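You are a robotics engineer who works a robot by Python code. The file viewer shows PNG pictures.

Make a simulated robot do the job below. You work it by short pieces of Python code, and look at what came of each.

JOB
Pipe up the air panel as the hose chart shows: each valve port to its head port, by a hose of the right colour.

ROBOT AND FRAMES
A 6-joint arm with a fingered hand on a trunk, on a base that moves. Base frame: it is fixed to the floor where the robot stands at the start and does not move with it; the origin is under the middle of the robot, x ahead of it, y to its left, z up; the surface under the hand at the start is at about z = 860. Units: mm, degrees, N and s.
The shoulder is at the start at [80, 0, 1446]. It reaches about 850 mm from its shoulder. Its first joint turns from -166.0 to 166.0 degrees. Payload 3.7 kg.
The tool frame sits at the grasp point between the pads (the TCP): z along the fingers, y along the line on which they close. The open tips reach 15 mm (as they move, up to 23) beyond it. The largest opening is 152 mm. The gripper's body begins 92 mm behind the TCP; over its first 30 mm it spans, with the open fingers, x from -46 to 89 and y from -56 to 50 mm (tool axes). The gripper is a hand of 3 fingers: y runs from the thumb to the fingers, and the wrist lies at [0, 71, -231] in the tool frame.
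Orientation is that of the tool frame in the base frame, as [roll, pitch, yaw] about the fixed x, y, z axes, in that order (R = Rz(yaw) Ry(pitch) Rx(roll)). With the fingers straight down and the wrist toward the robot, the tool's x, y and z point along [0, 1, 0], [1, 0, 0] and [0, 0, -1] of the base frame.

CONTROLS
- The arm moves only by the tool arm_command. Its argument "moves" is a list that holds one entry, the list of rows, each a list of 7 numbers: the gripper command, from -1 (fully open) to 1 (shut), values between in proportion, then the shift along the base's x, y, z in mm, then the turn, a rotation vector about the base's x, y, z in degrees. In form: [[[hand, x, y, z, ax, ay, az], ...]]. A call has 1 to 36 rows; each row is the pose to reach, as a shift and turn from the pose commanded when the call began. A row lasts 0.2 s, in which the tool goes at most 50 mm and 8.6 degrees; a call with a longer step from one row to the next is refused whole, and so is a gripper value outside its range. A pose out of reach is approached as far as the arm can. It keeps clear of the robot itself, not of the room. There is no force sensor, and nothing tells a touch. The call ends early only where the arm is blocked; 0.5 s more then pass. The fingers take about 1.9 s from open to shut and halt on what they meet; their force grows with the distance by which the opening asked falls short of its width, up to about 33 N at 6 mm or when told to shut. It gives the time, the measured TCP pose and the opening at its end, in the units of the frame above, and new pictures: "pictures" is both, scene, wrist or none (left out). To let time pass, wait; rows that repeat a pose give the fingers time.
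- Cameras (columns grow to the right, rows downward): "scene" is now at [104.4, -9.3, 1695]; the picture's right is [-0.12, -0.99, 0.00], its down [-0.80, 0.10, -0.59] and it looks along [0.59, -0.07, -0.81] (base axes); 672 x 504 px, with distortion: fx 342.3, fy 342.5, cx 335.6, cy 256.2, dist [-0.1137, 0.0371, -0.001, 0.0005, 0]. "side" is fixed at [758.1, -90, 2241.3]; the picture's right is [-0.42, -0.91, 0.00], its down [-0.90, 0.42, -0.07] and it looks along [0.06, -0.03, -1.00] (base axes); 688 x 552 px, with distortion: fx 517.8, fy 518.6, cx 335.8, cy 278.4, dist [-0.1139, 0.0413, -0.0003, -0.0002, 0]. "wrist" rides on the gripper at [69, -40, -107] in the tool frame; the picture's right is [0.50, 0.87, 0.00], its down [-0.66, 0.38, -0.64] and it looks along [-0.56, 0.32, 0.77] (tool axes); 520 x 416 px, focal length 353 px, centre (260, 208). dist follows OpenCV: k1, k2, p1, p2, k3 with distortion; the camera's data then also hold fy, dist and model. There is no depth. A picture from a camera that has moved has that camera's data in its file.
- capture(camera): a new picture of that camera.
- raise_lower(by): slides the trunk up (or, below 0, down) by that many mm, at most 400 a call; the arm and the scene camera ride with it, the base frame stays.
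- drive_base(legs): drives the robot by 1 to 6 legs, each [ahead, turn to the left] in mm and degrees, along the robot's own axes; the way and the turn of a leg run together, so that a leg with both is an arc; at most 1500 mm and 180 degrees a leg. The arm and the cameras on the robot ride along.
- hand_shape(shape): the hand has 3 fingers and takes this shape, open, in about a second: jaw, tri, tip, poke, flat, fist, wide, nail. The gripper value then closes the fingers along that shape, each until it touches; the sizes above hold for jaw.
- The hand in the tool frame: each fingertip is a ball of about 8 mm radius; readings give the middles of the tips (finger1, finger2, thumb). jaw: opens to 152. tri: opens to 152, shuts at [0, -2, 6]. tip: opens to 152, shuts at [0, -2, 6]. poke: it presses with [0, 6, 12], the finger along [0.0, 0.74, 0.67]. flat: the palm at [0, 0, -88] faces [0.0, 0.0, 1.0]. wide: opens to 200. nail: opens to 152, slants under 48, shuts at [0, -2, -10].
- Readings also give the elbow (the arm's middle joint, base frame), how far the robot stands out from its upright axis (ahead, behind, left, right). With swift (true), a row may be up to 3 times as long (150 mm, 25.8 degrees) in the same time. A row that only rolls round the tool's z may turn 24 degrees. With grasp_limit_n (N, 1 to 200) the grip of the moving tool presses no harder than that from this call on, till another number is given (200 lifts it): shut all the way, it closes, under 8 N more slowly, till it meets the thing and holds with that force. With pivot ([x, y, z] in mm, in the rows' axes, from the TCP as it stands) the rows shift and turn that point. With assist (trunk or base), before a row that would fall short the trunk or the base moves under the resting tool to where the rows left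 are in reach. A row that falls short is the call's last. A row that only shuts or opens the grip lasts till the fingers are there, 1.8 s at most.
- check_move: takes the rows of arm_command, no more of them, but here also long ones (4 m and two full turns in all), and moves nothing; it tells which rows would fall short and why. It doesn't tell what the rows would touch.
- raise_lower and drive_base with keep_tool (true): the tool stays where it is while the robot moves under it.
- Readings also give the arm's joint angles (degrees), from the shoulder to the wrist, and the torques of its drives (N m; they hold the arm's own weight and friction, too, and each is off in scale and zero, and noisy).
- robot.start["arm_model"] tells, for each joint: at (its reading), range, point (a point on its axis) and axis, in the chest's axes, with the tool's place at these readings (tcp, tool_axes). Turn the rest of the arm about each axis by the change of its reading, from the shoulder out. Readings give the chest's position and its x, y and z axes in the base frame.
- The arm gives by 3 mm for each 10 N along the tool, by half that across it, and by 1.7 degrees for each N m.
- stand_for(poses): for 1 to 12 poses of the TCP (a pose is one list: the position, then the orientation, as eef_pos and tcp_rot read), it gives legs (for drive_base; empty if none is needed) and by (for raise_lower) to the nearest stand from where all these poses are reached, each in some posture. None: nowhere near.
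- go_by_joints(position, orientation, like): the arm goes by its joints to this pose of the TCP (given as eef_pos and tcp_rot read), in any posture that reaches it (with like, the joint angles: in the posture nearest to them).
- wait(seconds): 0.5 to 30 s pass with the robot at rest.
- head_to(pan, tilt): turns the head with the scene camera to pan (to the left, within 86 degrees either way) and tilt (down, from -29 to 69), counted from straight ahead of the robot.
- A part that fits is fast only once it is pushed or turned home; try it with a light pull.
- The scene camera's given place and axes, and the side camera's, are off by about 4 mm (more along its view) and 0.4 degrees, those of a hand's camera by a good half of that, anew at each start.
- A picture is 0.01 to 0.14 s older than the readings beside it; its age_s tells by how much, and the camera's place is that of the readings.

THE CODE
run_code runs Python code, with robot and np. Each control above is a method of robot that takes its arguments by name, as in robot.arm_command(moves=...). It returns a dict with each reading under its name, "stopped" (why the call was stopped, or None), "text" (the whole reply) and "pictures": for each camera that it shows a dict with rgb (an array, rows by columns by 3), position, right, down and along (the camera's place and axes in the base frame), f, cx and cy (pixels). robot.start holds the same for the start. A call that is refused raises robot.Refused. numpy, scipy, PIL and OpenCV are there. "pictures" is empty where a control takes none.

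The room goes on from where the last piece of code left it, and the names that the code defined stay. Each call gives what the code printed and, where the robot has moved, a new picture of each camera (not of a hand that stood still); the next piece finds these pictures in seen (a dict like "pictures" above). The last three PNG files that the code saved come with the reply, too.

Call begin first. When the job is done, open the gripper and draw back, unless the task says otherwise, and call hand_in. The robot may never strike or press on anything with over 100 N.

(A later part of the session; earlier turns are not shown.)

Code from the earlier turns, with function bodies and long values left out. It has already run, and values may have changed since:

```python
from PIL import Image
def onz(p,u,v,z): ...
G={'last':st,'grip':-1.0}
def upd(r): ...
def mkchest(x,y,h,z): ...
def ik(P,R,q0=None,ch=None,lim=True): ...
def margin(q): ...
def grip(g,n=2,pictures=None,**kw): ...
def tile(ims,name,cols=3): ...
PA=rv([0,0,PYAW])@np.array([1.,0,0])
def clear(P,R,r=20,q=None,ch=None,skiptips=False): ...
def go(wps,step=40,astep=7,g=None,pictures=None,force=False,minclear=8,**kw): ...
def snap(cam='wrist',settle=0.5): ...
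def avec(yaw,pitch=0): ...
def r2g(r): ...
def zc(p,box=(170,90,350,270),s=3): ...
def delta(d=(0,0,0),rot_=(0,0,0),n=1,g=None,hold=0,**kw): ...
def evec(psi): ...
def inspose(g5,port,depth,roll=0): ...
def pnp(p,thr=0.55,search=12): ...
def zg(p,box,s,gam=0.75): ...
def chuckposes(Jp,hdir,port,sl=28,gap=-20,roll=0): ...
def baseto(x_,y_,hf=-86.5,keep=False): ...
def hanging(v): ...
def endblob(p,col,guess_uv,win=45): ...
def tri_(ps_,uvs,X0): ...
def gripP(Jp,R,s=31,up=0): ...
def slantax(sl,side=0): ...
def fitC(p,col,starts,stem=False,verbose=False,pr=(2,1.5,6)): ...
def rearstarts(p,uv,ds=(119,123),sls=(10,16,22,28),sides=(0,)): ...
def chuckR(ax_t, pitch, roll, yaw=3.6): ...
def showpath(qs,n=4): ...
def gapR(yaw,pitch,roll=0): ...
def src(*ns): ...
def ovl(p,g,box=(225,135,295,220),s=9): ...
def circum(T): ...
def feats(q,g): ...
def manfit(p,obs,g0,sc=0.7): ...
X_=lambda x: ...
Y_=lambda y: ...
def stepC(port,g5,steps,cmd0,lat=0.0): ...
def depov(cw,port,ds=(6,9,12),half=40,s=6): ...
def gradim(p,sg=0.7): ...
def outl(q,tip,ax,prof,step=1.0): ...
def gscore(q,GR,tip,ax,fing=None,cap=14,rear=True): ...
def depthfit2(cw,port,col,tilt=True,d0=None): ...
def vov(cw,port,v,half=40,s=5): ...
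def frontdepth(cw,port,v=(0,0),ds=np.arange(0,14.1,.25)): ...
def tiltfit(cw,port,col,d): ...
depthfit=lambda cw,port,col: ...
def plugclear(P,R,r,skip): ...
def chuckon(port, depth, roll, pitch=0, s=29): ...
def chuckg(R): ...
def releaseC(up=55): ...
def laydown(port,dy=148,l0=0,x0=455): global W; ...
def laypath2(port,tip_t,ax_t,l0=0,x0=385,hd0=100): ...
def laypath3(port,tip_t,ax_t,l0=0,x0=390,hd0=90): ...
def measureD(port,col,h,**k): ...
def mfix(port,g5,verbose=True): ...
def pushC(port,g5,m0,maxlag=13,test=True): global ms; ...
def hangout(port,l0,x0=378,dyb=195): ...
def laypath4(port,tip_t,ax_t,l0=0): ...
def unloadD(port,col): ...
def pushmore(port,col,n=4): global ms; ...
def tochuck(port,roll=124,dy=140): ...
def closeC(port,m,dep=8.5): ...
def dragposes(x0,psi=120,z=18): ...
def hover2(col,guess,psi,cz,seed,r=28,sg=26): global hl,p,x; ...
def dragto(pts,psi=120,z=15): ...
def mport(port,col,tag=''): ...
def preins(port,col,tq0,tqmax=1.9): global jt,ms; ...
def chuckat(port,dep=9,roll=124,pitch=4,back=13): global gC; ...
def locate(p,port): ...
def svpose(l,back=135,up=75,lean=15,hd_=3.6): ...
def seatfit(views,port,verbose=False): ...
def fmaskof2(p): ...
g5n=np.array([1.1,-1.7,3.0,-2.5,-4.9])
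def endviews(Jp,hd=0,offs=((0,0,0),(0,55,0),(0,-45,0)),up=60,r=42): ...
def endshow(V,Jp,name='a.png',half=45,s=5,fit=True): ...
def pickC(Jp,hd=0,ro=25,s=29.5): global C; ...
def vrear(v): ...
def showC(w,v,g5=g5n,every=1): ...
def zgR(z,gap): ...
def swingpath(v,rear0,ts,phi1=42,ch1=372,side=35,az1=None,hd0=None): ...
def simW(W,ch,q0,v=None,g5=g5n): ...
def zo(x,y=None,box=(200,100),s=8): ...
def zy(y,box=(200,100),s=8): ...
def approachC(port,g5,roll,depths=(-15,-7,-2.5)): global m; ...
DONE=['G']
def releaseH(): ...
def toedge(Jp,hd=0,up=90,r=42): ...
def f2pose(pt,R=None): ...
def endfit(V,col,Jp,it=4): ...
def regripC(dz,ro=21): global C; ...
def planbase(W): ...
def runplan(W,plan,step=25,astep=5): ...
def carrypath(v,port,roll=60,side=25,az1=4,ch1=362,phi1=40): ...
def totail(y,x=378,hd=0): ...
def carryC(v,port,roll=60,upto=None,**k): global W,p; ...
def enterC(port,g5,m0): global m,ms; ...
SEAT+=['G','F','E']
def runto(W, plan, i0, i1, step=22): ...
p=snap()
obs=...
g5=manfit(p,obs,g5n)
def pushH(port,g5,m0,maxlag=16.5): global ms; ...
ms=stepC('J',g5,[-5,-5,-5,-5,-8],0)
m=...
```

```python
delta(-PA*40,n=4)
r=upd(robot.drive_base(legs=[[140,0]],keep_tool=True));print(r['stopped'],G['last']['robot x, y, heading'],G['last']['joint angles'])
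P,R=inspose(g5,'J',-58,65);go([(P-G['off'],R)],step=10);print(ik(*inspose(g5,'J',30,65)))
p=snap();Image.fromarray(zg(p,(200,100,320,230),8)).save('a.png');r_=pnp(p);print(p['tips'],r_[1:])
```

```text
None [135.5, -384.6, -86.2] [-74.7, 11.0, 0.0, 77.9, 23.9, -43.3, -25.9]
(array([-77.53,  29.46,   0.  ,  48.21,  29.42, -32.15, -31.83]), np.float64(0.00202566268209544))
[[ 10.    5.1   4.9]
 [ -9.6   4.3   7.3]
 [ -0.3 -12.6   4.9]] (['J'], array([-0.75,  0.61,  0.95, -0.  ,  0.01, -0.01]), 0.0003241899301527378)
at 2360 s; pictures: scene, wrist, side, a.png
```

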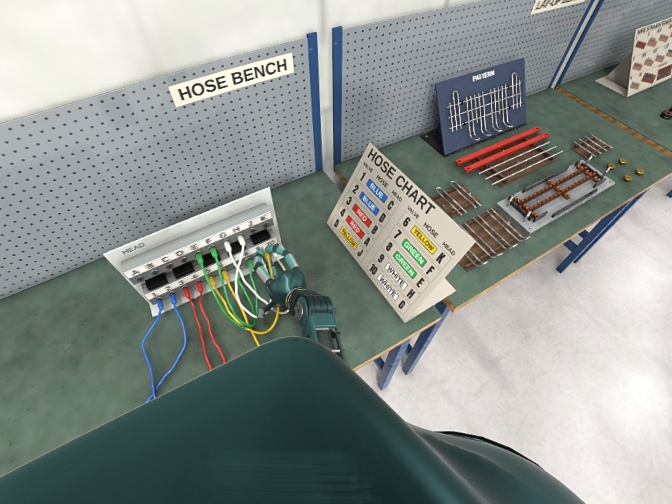

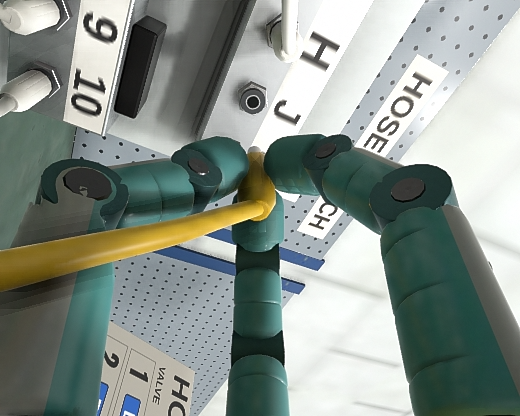

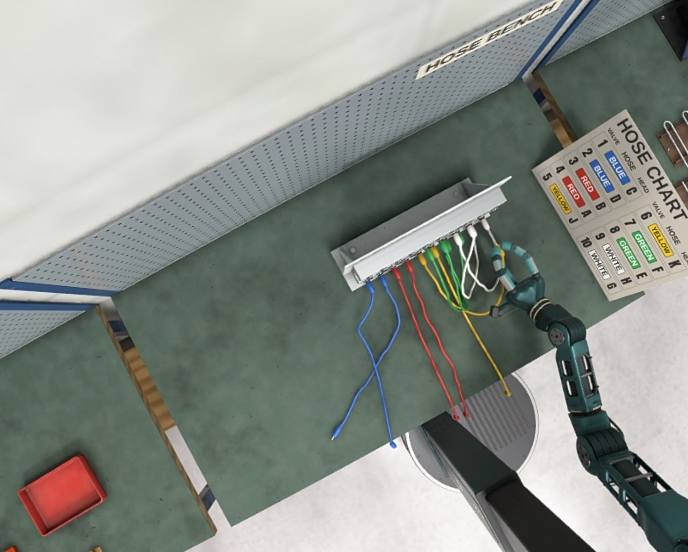

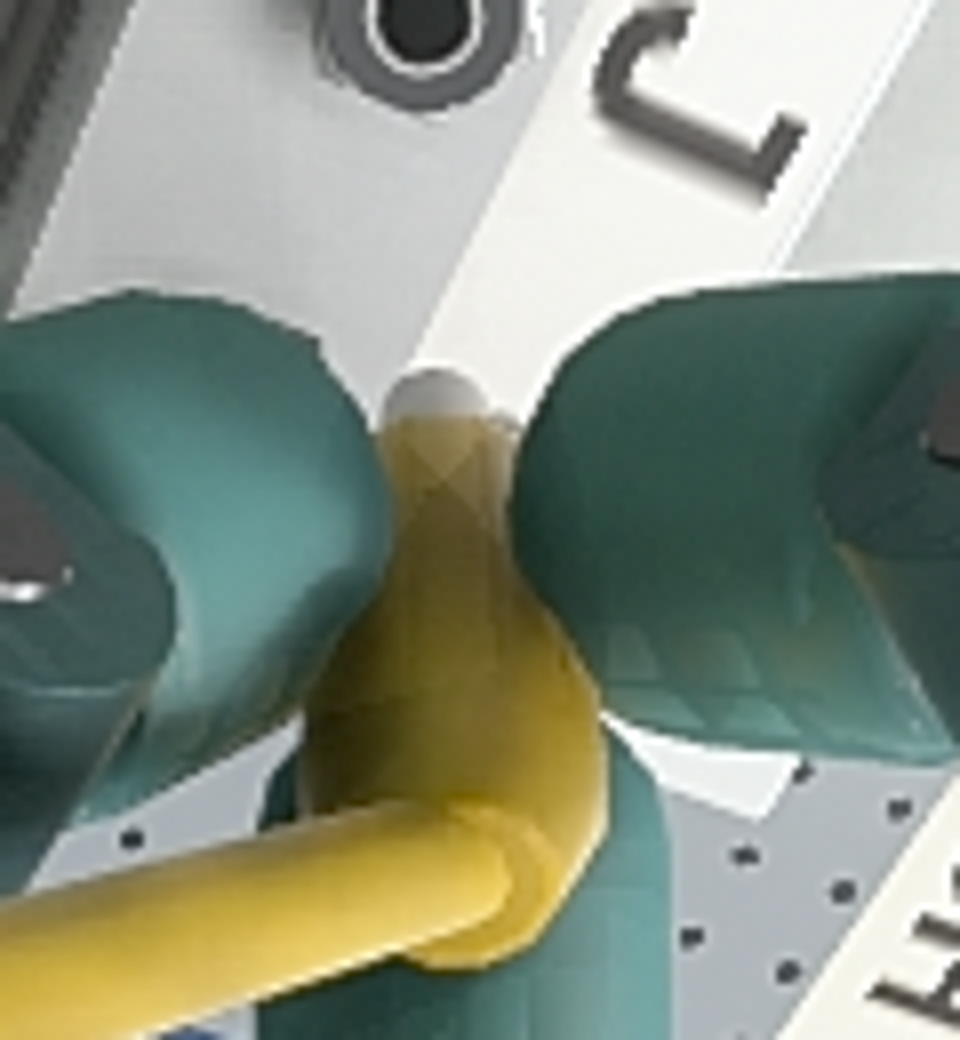

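```python
obs=dict(wl=(zo(298),.4),wr=(zo(609),.4),rb=(zy(970),.4),rr=(zo(561),.7),st=(zy(413),.5),tt=(zy(367),.3),tx=(zo(434),.4))
g5=manfit(p,obs,g5);print(g5)
G['off']=np.array([-0.7,0.5,1.0]);m=approachC('J',g5,65)
if enterC('J',g5,m): ok=pushH('J',g5,m);print(ok)
```

```text
cc [ 0.38 -1.15  5.65] res [ 0.8 -0.8 -0.1  0.1  0.6 -0.2  0.1 -0.3  1.4  0. ] tip (array([ 0.28, -2.87, 29.33]), array([-0.01, -0.03,  1.  ])) sd [0.38 0.25 0.75] [0.4 0.5]
[ 0.63 -1.91 -0.65  1.82 -0.68]
d,l,u [-27.2  -0.2   0.6] ang [-0.4  0.2] ['J'] off [-0.8  0.2  0.9 -0.   0.  -0. ] tq [-0.39, 10.11, 0.9, 3.9]
d,l,u [-14.3   0.9   0. ] ang [-0.3  0.2] ['J'] off [-0.9  0.   1.1 -0.  -0.  -0. ] tq [-0.72, 10.7, 1.22, 3.96]
d,l,u [-8.5 -0.7 -0.1] ang [-0.2  0.2] ['J', 'K'] off [-0.3 -0.1  1.3  0.1  0.   0. ] tq [-1.05, 10.13, 0.78, 4.31]
d,l,u [-2.4  0.9 -1.2] ang [-0.4  0.1] ['lab0.91'] off [-0.5  1.1  1.4  0.   0.   0. ] tq [-0.79, 10.09, 0.86, 4.46]
d,l,u [ 0.3 -0.2  0.5] ang [-0.2  0.2] ['lab0.91'] off [-0.4 -0.4  1.7  0.   0.   0. ] tq [-1.03, 10.48, 1.34, 3.87]
cmd 1.7 d,l,u [ 1.  -0.7  1.3] ang [-0.2  0.1] 1 tq [-1.16, 11.55, 1.25, 3.8, 0.31, 1.18, 0.29] tips [4.9 7.3 4.9]
cmd 3.2 d,l,u [0.7 0.2 0.3] ang [-0.4  0.1] 1 tq [-0.52, 11.66, 1.8, 3.97, 0.4, 1.26, 0.25] tips [4.9 7.3 4.9]
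at 2369 s; pictures: scene, wrist, side, a.png, b.png
```

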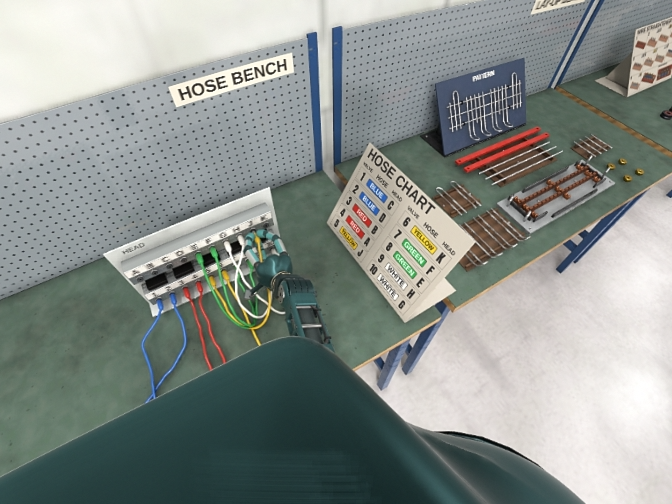

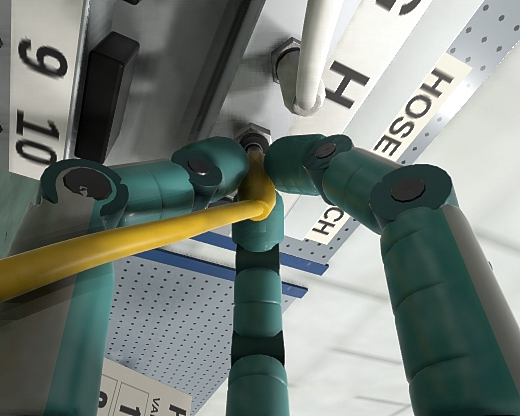

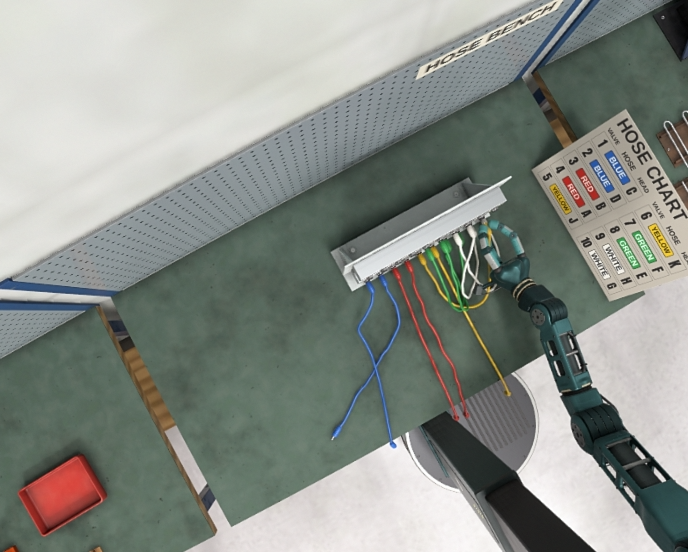

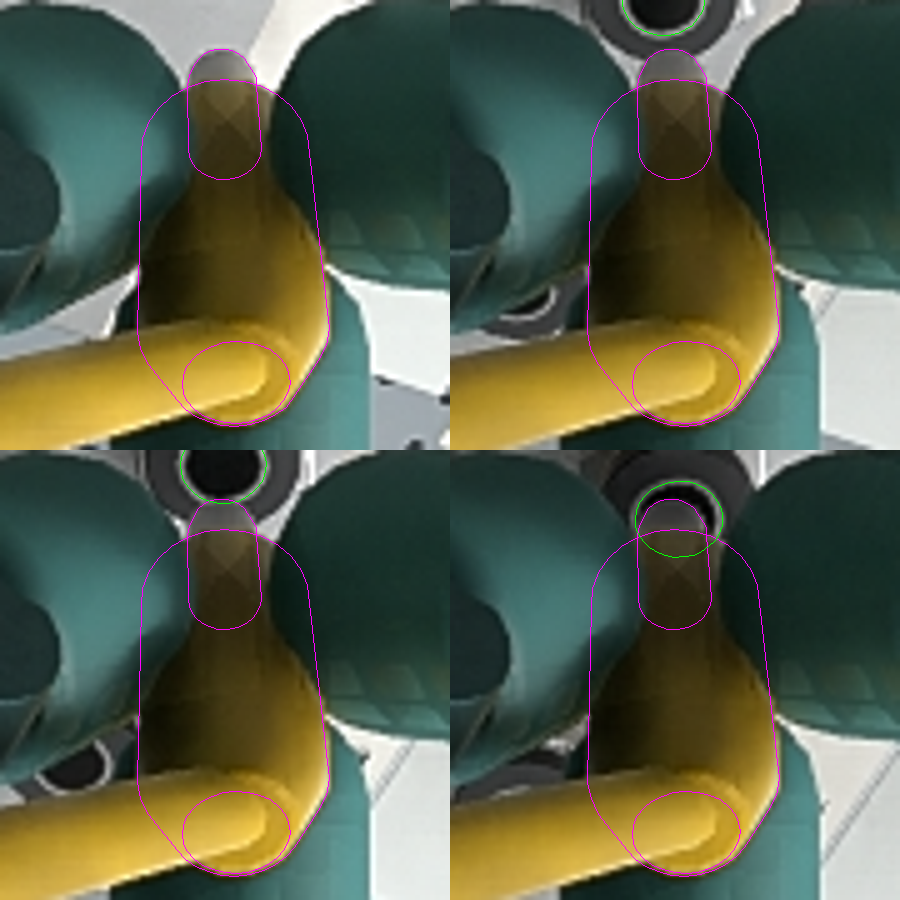

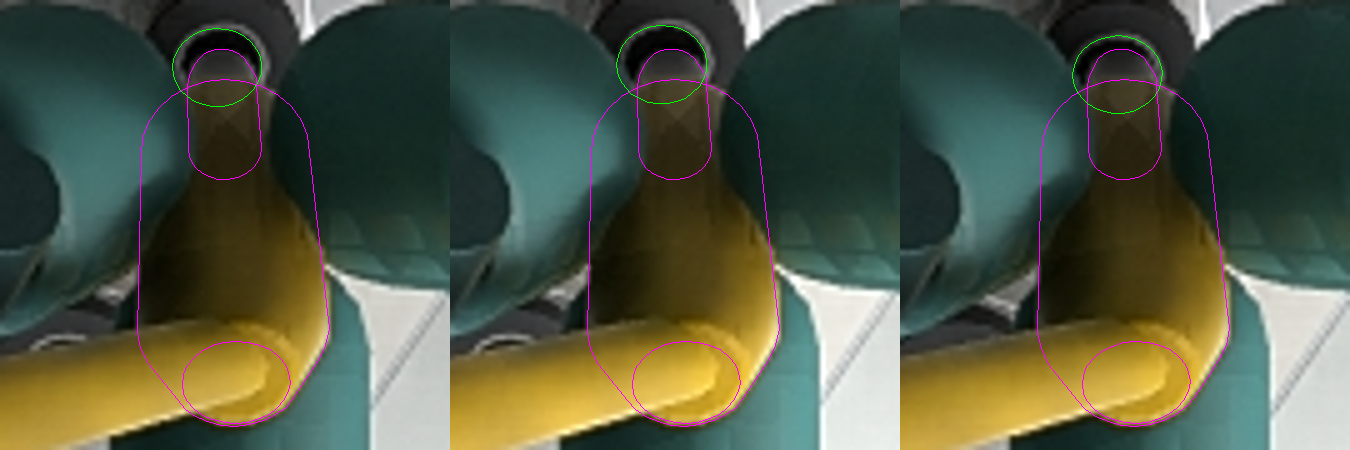

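```python
m=stepC('J',g5,[2.5],1.7)[0]
if m['e'][0]>2.3: ok=pushH('J',g5,m);print(ok)
else: Image.fromarray(m['im']).save('a.png')
```

```text
cmd 4.2 d,l,u [ 4.5 -0.3  0.8] ang [-0.4  0.2] 1 tq [-0.88, 12.62, 0.62, 4.8, 0.44, 1.48, 0.15] tips [4.9 7.3 3.9]
cmd 6.7 d,l,u [ 5.2 -0.3  0.4] ang [-0.4  0.2] 1 tq [-1.17, 13.79, 0.87, 4.16, 0.44, 1.52, 0.2] tips [4.9 4.4 3.9]
cmd 9.2 d,l,u [ 7.6 -0.4  0.4] ang [-0.4  0.2] 1 tq [-1.21, 14.17, 1.18, 5.42, 0.42, 1.65, 0.22] tips [4.9 5.3 3.9]
cmd 11.7 d,l,u [ 7.9 -0.3  0. ] ang [-0.4  0.1] 1 tq [-1.56, 14.29, 0.67, 4.78, 0.47, 1.61, 0.17] tips [4.9 4.5 3.9]
cmd 14.2 d,l,u [ 9.8 -0.5  0.5] ang [-0.3  0.2] 1 tq [-1.72, 15.39, 0.71, 4.36, 0.49, 1.69, 0.18] tips [4.9 5.5 3.9]
cmd 16.7 d,l,u [ 8.6 -0.  -0.8] ang [-0.3  0.1] 1 tq [-2.31, 16.15, 0.86, 4.43, 0.47, 1.69, 0.25] tips [4.9 5.2 3.9]
cmd 19.2 d,l,u [13.6 -0.4 -0.1] ang [-0.4  0.2] 1 tq [-2.1, 15.78, 0.91, 5.0, 0.42, 1.63, 0.24] tips [4.9 5.2 3.9]
cmd 20.2 d,l,u [14.1 -0.5 -0.1] ang [-0.4  0.2] 1 tq [-2.7, 15.83, 0.96, 4.84, 0.47, 1.48, 0.07] tips [4.9 4.9 3.9]
cmd 13.1 d,l,u [13.4 -0.4  0.1] ang [-0.3  0.2] 1 tq [-1.51, 11.33, 1.16, 4.11, 0.33, 1.0, 0.18] tips [4.9 5.3 3.9]
cmd 7.6 d,l,u [12.4 -0.2  0.1] ang [-0.4  0.1] 1 tq [-1.24, 8.31, 1.44, 3.55, 0.3, 0.59, 0.07] tips [6.6 6.1 4.9]
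cmd 12.1 d,l,u [12.9 -0.2  0. ] ang [-0.4  0.1] 1 tq [-1.59, 11.25, 0.96, 3.35, 0.31, 0.86, 0.11] tips [6.6 6.1 4.9]
front [8.75, 8.75, 8.75, 8.25, 9.25, 9.0, 13.0, 13.25, 13.5, 13.25, 13.25]
True
at 2380 s; pictures: scene, wrist, side, c.png
```

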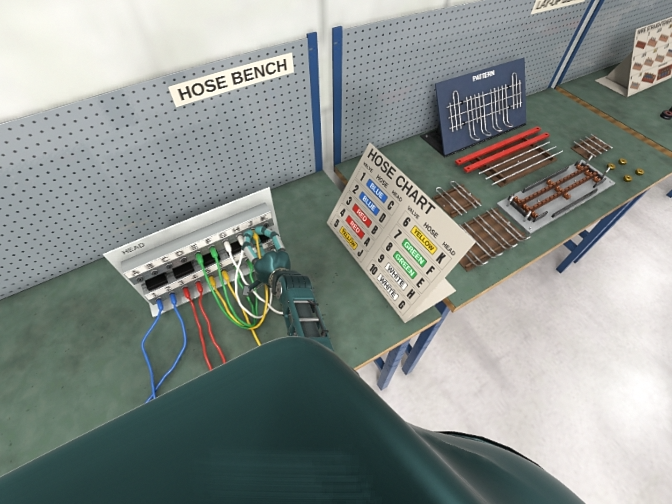

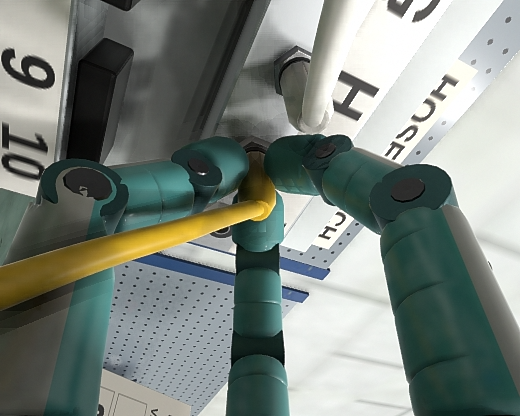

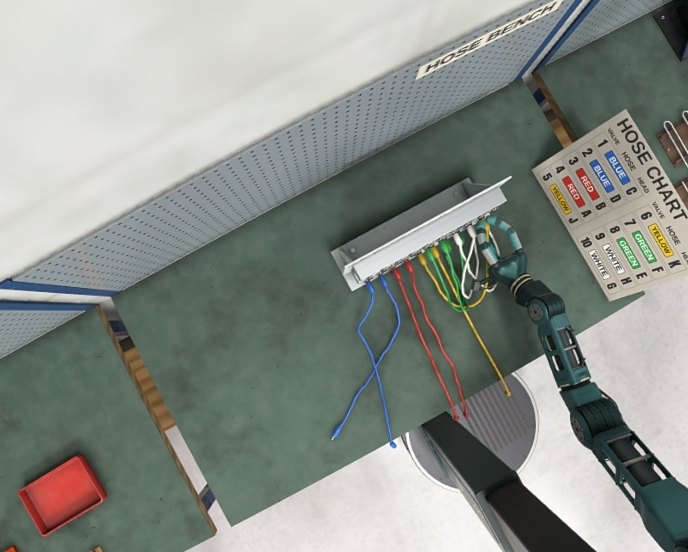

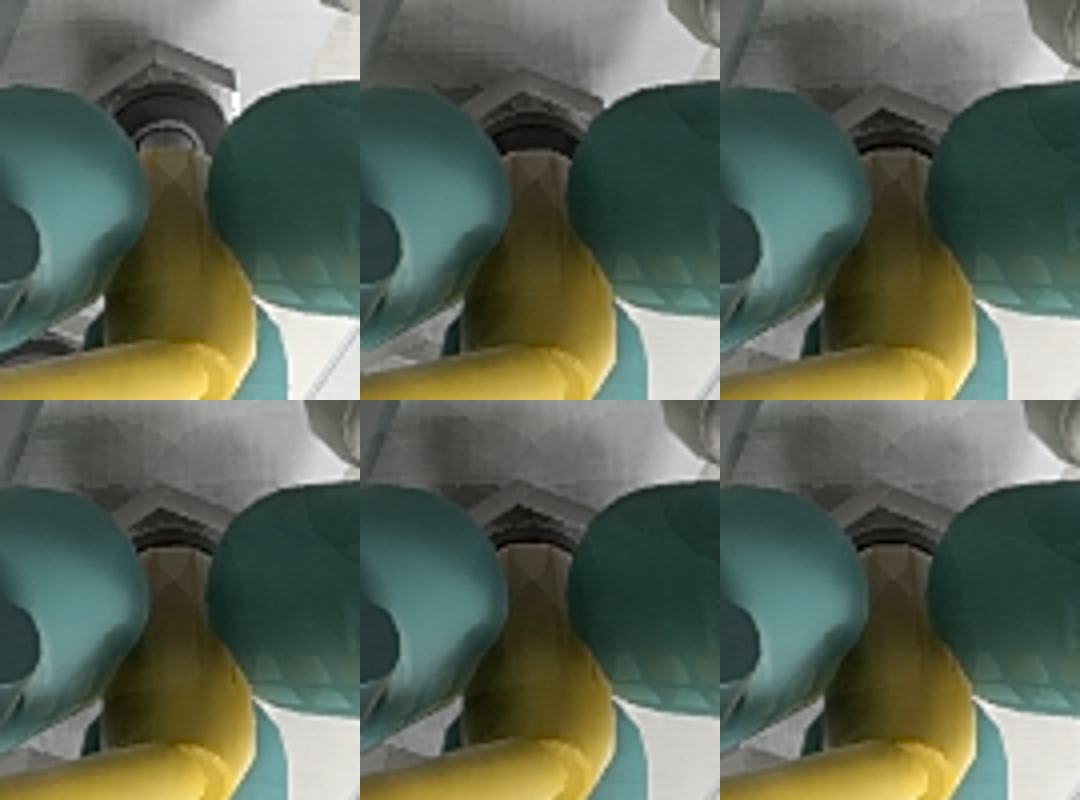

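```python
DONE.append('J');SEAT.append('J');releaseH();p=totail(-418,362)
s1=snap('side',0);s2=snap('scene',0)
tile([zc(s1,(400,195,540,335),6),zc(s2,(170,225,310,365),6)],'b.png',2)
```

```text
base [135.4, -384.6, -86.2]
[-70. -35.   0. 118.  58. -62.  71.] {'margin': 18.7, 'err': 0.0, 'maxjump': 4.2, 'q': array([-70.39, -34.82,   0.  , 118.02,  57.68, -62.47,  70.98]), 'clear': (54.1, 'table', 'f2tip')}
at 2392 s; pictures: scene, wrist, side, a.png, b.png
```

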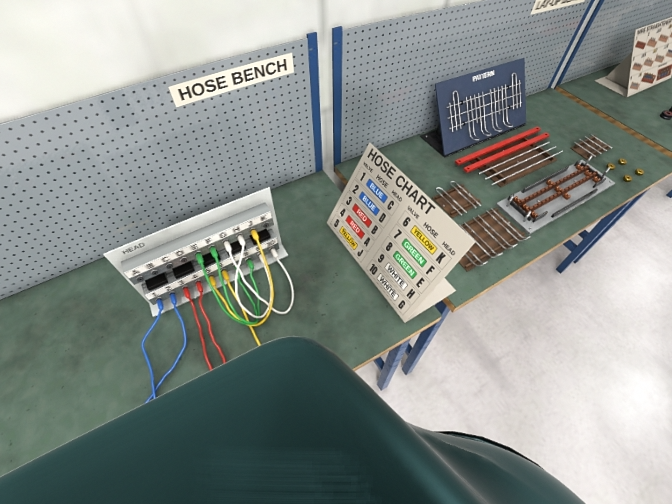

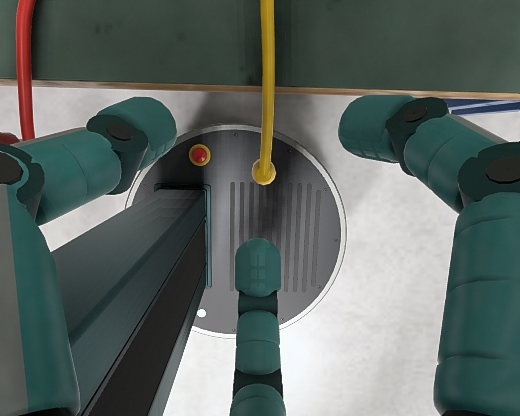

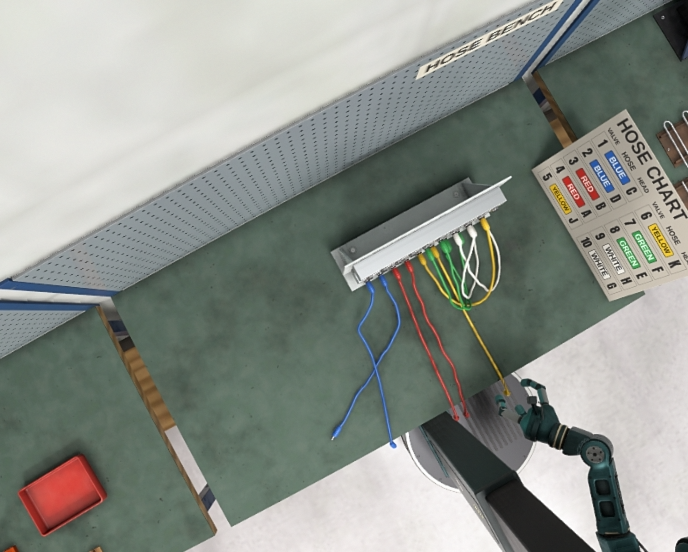

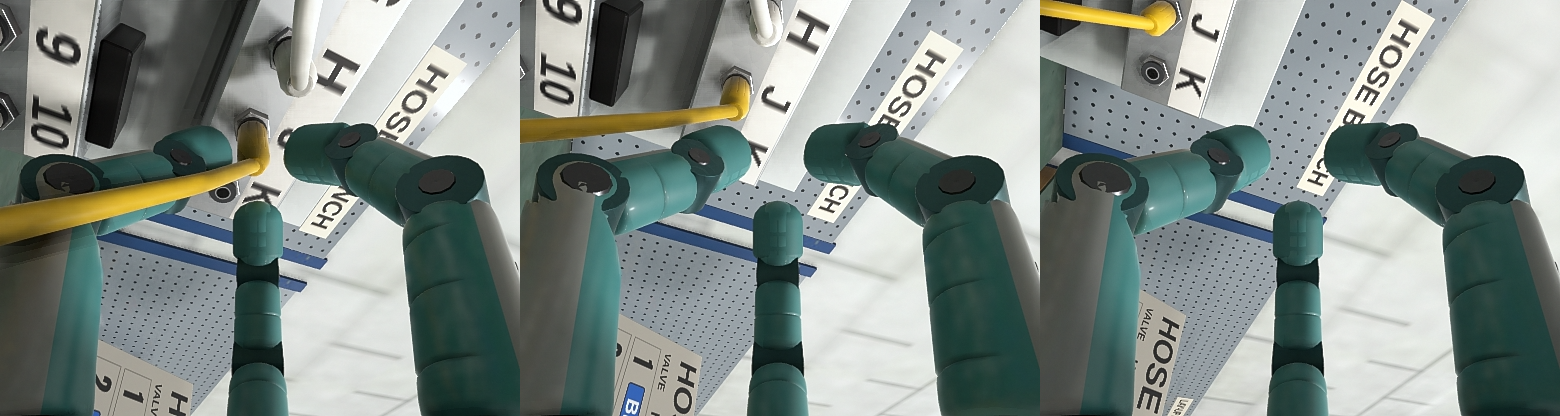

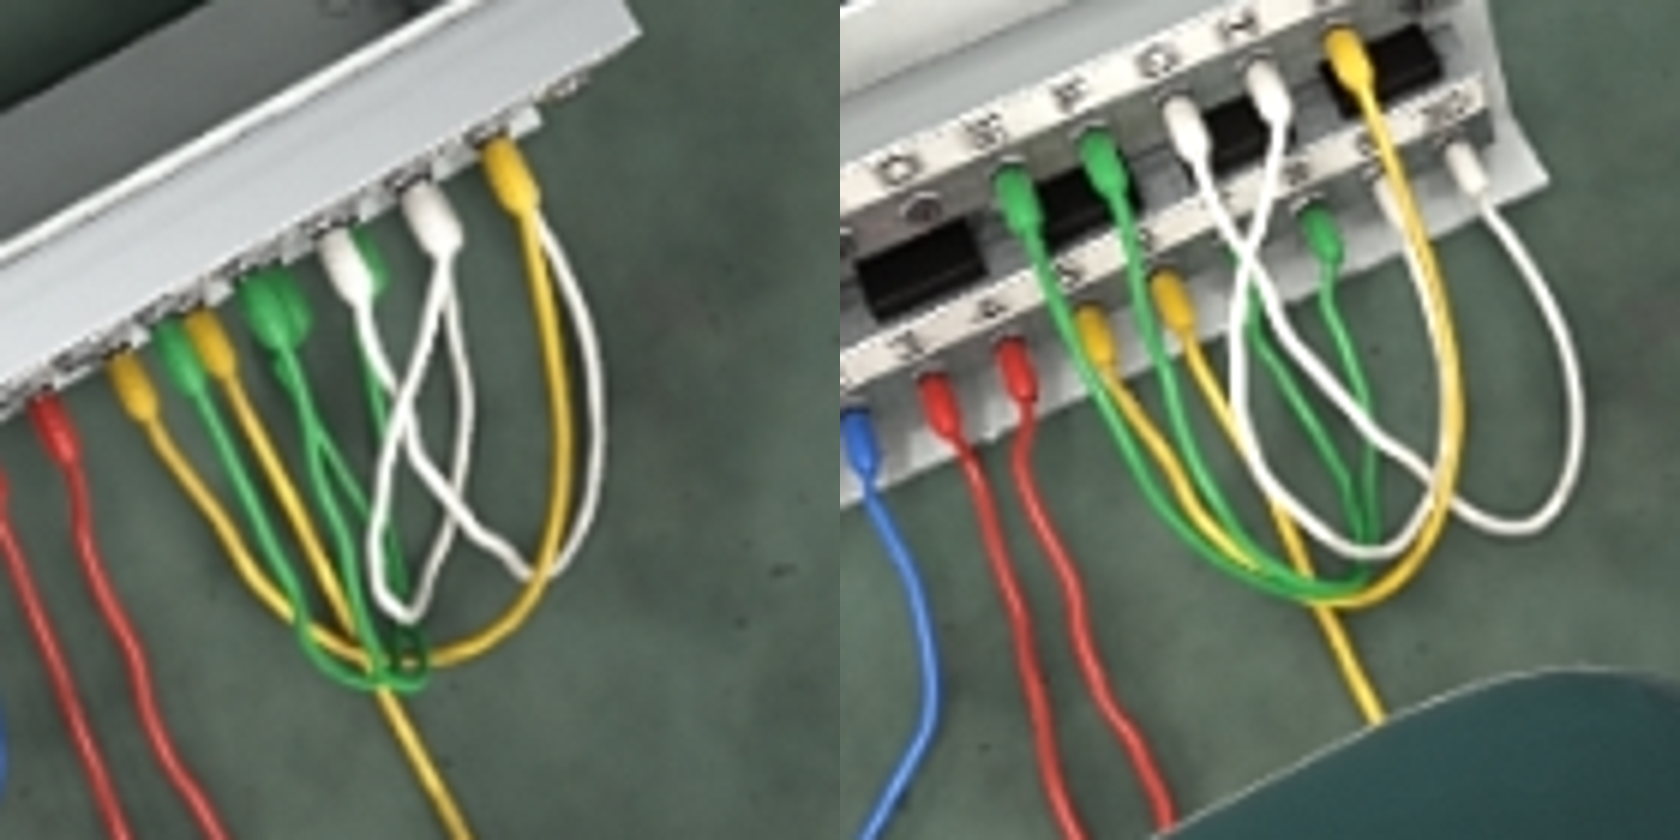

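```python
Jp=onz(p,264,173,847);print(Jp)
V=endviews(Jp,hd=0,offs=((0,-25,0),(0,45,0),(0,0,0)));Jp=endfit(V,'yellow',Jp);Image.open('a.png').save('b.png')
pickC(Jp,hd=0,ro=24,s=28.5)
```

```text
[ 360.6  -421.11  847.  ]
-> [ 359.4 -421.   851.6] [ 0.1 -0.3 -0.1  1.3 -0.  -1. ]
-> [ 359.7 -420.9  853. ] [ 0.1 -0.5 -0.1  1.1  0.  -0.6]
-> [ 359.7 -420.8  853.2] [ 0.1 -0.5 -0.1  1.1  0.  -0.6]
-> [ 359.7 -420.8  853.2] [ 0.1 -0.5 -0.1  1.1  0.  -0.6]
5 [[12.6, 7.2, 5.4], [-10.7, 5.8, 5.5], [0.5, -13.5, 5.6]] 10.7
10 [[11.5, 7.3, 6.4], [-9.8, 7.1, 5.8], [-0.2, -13.4, 5.8]] 10.2
18 [[10.7, 6.4, 6.5], [-9.8, 7.1, 5.8], [-0.3, -12.5, 5.0]] 10.7
at 2404 s; pictures: scene, wrist, side, b.png, a.png
```

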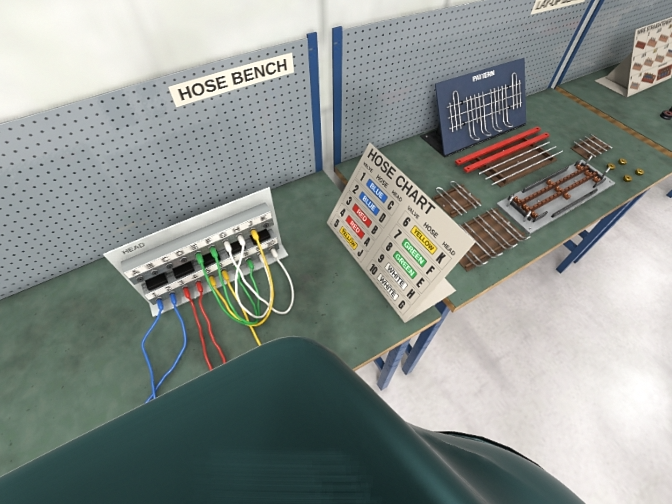

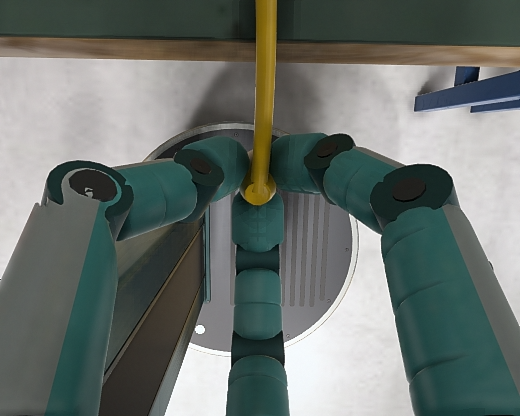

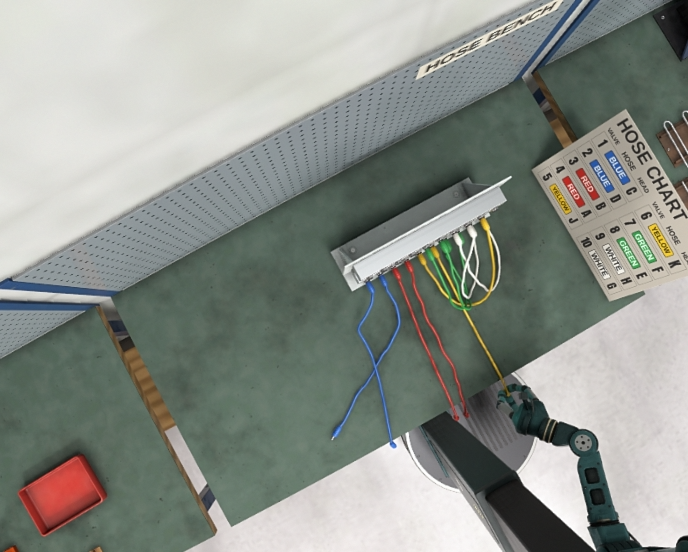

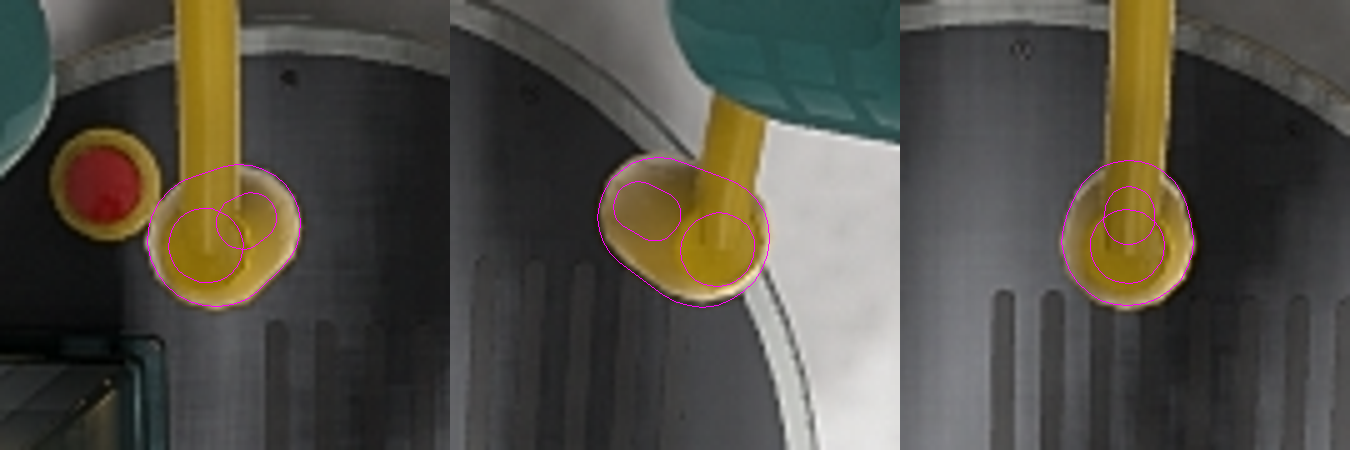

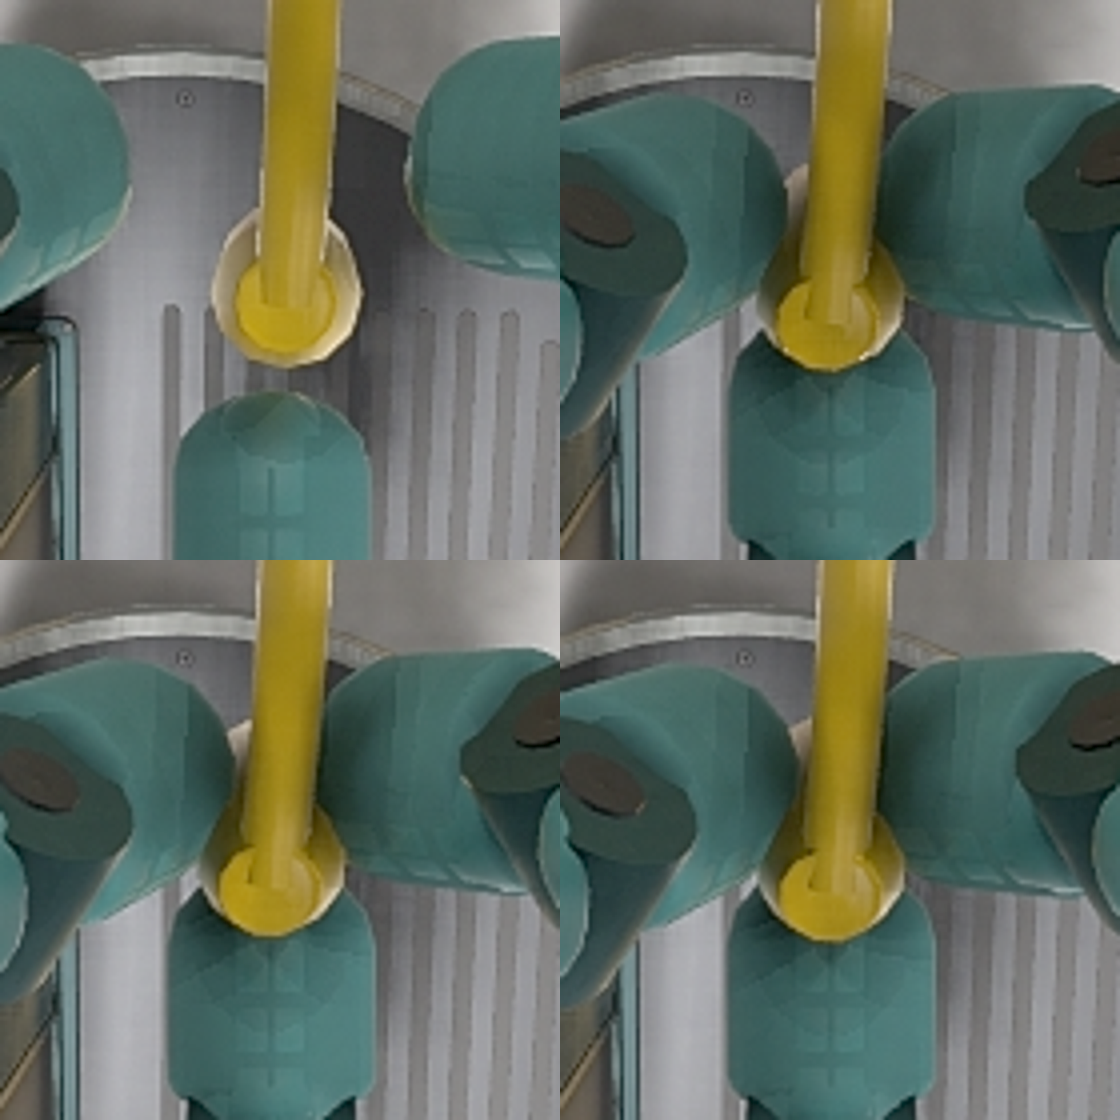

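```python
grip(r2g(21),3,grasp_limit_n=200);delta([3.5,0,0],n=2);regripC(2)
```

```text
5 [[11.4, 6.8, 5.7], [-12.3, 7.1, 5.8], [0.4, -12.0, 5.8]] 11.0
10 [[10.6, 7.1, 5.4], [-11.7, 6.6, 4.3], [0.3, -11.4, 4.6]] 11.1
18 [[11.8, 6.3, 5.3], [-11.7, 5.8, 5.5], [0.3, -11.4, 4.6]] 11.1
at 2412 s; pictures: scene, wrist, side, a.png
```

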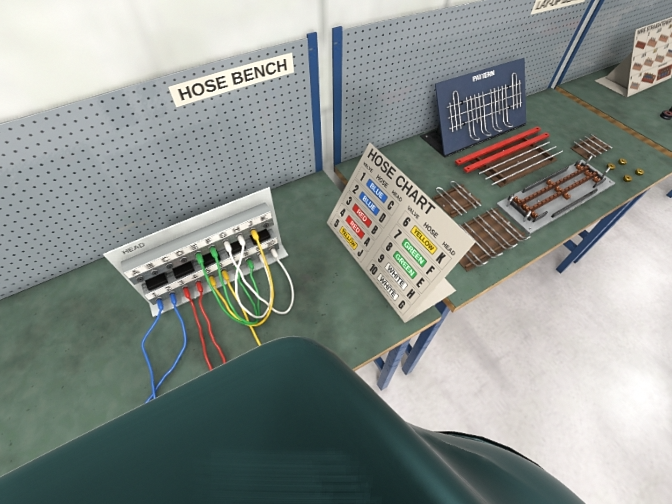

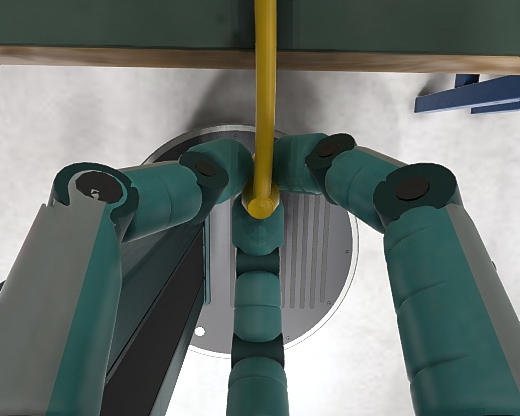

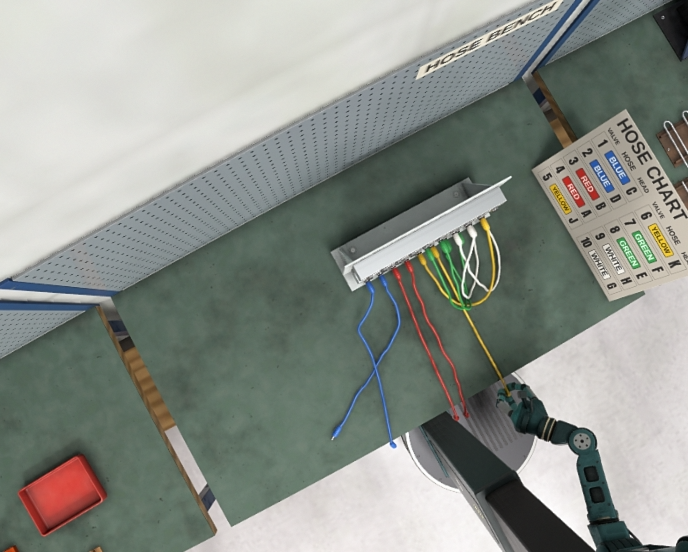

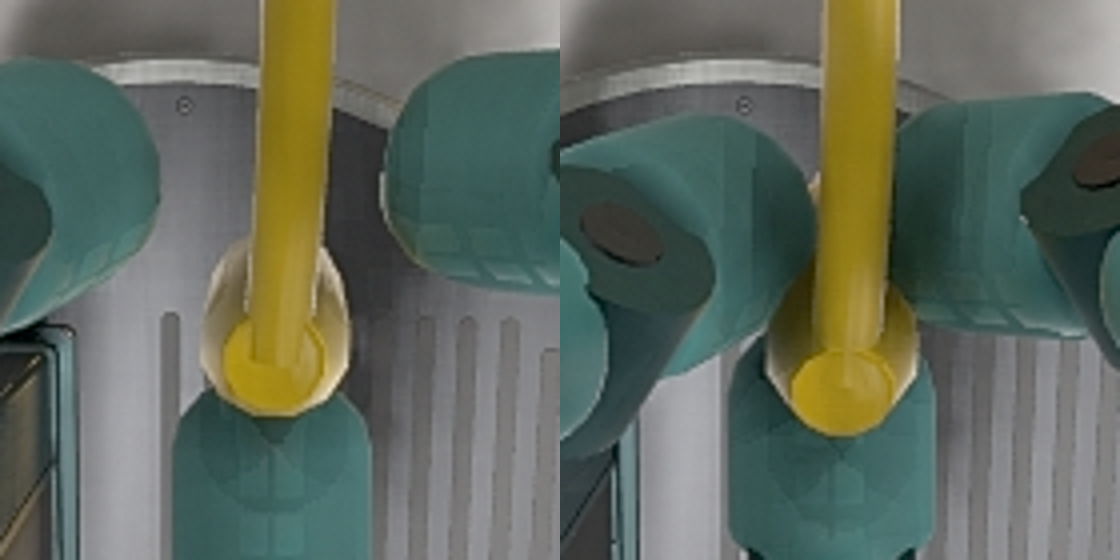

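```python
import inspect
def planbase(W):
    bx,by,h=G['last']['robot x, y, heading'];cz=G['last']['chest position'][2];q=np.array(G['last']['joint angles'],float);u=avec(h)
    def run(s,q,i0):
        ch=mkchest(bx+u[0]*s,by+u[1]*s,h,cz);n=0;qs=[]
        for P,R in W[i0:]:
            q,e=ik(P,R,q,ch)
            if e>0.5 or margin(q)<4 or (q[1]<-15 and q[0]>-63) or abs(q[5])<15 or q[3]<40: break
            qs.append(q);n+=1
        return qs
    s=0;i=0;plan=[]
    while True:
        qs=run(s,q,i);assert qs,('stuck',i)
        plan.append((s,i,i+len(qs)));j=i+len(qs)
        if j==len(W): return plan
        best=None
        for k in range(max(i,j-3),min(j,len(W)-1)):
            for s2 in s+np.arange(-200,201,10):
                qq=qs[k-i]
                for ss in np.linspace(s,s2,4)[1:]: qq,_=ik(*W[k],qq,mkchest(bx+u[0]*ss,by+u[1]*ss,h,cz))
                r_=run(s2,qq,k)
                if r_:
                    sc=(k+len(r_))+min(min(margin(z) for z in r_),min((-60-z[0]) if z[1]<-15 else 99 for z in r_),min(z[3]-35 for z in r_),20)/25-abs(s2-s)/1000
                    if best is None or sc>best[0]: best=(sc,k,float(s2),r_[0])
        assert best and int(best[0]+0.5)>j,('no plan',j)
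        _,k,s,q=best;plan[-1]=(plan[-1][0],plan[-1][1],k+1);i=k
W=carrypath('6','K',60,az1=42,ch1=355,phi1=32,side=14)[:13]
R50=inspose(g5n,'K',0,55)[1]
W+=[(np.array([650,-585,1085.]),R50),inspose(g5n,'K',-60,62)]
plan=planbase(W+[inspose(g5n,'K',30,62)]);print(plan)
for P,R in W: print(P.round(),R[:,2].round(2),(R@evec(-30)).round(2),clear(P,R,12))
```

```text
[(0, 0, 1), (70.0, 0, 16)]
[ 362. -422.  878.] [ 0.47  0.04 -0.88] [0.88 0.07 0.47] (32.0, 'table', 'f1tip')
[ 376. -442.  900.] [ 0.47  0.06 -0.88] [0.87 0.12 0.47] (36.8, 'table', 'f1tip')
[ 393. -462.  922.] [ 0.54  0.04 -0.84] [0.82 0.21 0.54] (48.0, 'table', 'f2tip')
[ 412. -479.  943.] [ 0.63  0.01 -0.78] [0.72 0.37 0.59] (63.3, 'table', 'f2tip')
[ 433. -495.  962.] [ 0.71 -0.01 -0.7 ] [0.55 0.62 0.55] (83.3, 'table', 'f2tip')
[ 453. -509.  980.] [ 0.78 -0.02 -0.62] [0.26 0.92 0.3 ] (102.9, 'table', 'thtip')
[ 464. -525. 1000.] [ 0.85 -0.02 -0.53] [-0.02  1.   -0.07] (116.7, 'table', 'th')
[ 477. -539. 1019.] [ 0.89 -0.01 -0.45] [-0.19  0.9  -0.39] (126.8, 'table', 'th')
[ 491. -552. 1038.] [ 0.93  0.01 -0.36] [-0.24  0.76 -0.6 ] (141.1, 'table', 'th')
[ 506. -564. 1057.] [ 0.96  0.03 -0.27] [-0.23  0.65 -0.73] (146.9, 'table', 'cam')
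[ 523. -574. 1075.] [ 0.98  0.05 -0.19] [-0.18  0.56 -0.81] (144.7, 'table', 'cam')
[ 540. -582. 1092.] [ 0.99  0.06 -0.1 ] [-0.11  0.5  -0.86] (146.2, 'table', 'cam')
[ 558. -589. 1110.] [1.   0.06 0.  ] [-0.03  0.46 -0.89] (149.9, 'table', 'cam')
[ 650. -585. 1085.] [ 0.99  0.14 -0.05] [-0.15  0.81 -0.57] (156.5, 'headfit', 'thtip')
[ 720. -545. 1033.] [ 0.99  0.15 -0.04] [-0.15  0.87 -0.47] (77.3, 'headfit', 'f2tip')
at 2412 s; pictures: none, as the robot has not moved
```

```python
runplan(W[:13],[(s,i,min(j,13)) for s,i,j in plan]);a1=snap();s1=snap('side',0)
go(W[13:],step=15,astep=5);p=snap()
tile([a1['rgb'],s1['rgb'][130:546,168:688]],'b.png',2)
Image.fromarray(zg(p,(200,100,320,230),8)).save('a.png');r_=pnp(p);print(p['tips'],r_[1:],G['last']['robot x, y, heading'],G['last']['joint angles'])
```

```text
[[ 11.8   6.3   5.3]
 [-11.7   5.8   5.5]
 [  0.3 -11.4   4.6]] (['K'], array([-0.5 ,  0.28,  1.31,  0.  , -0.  ,  0.  ]), 0.00012240822591110402) [140.5, -456.4, -86.3] [-79.0, 9.4, 0.0, 82.3, 18.1, -46.7, -21.8]
at 2428 s; pictures: scene, wrist, side, b.png, a.png
```

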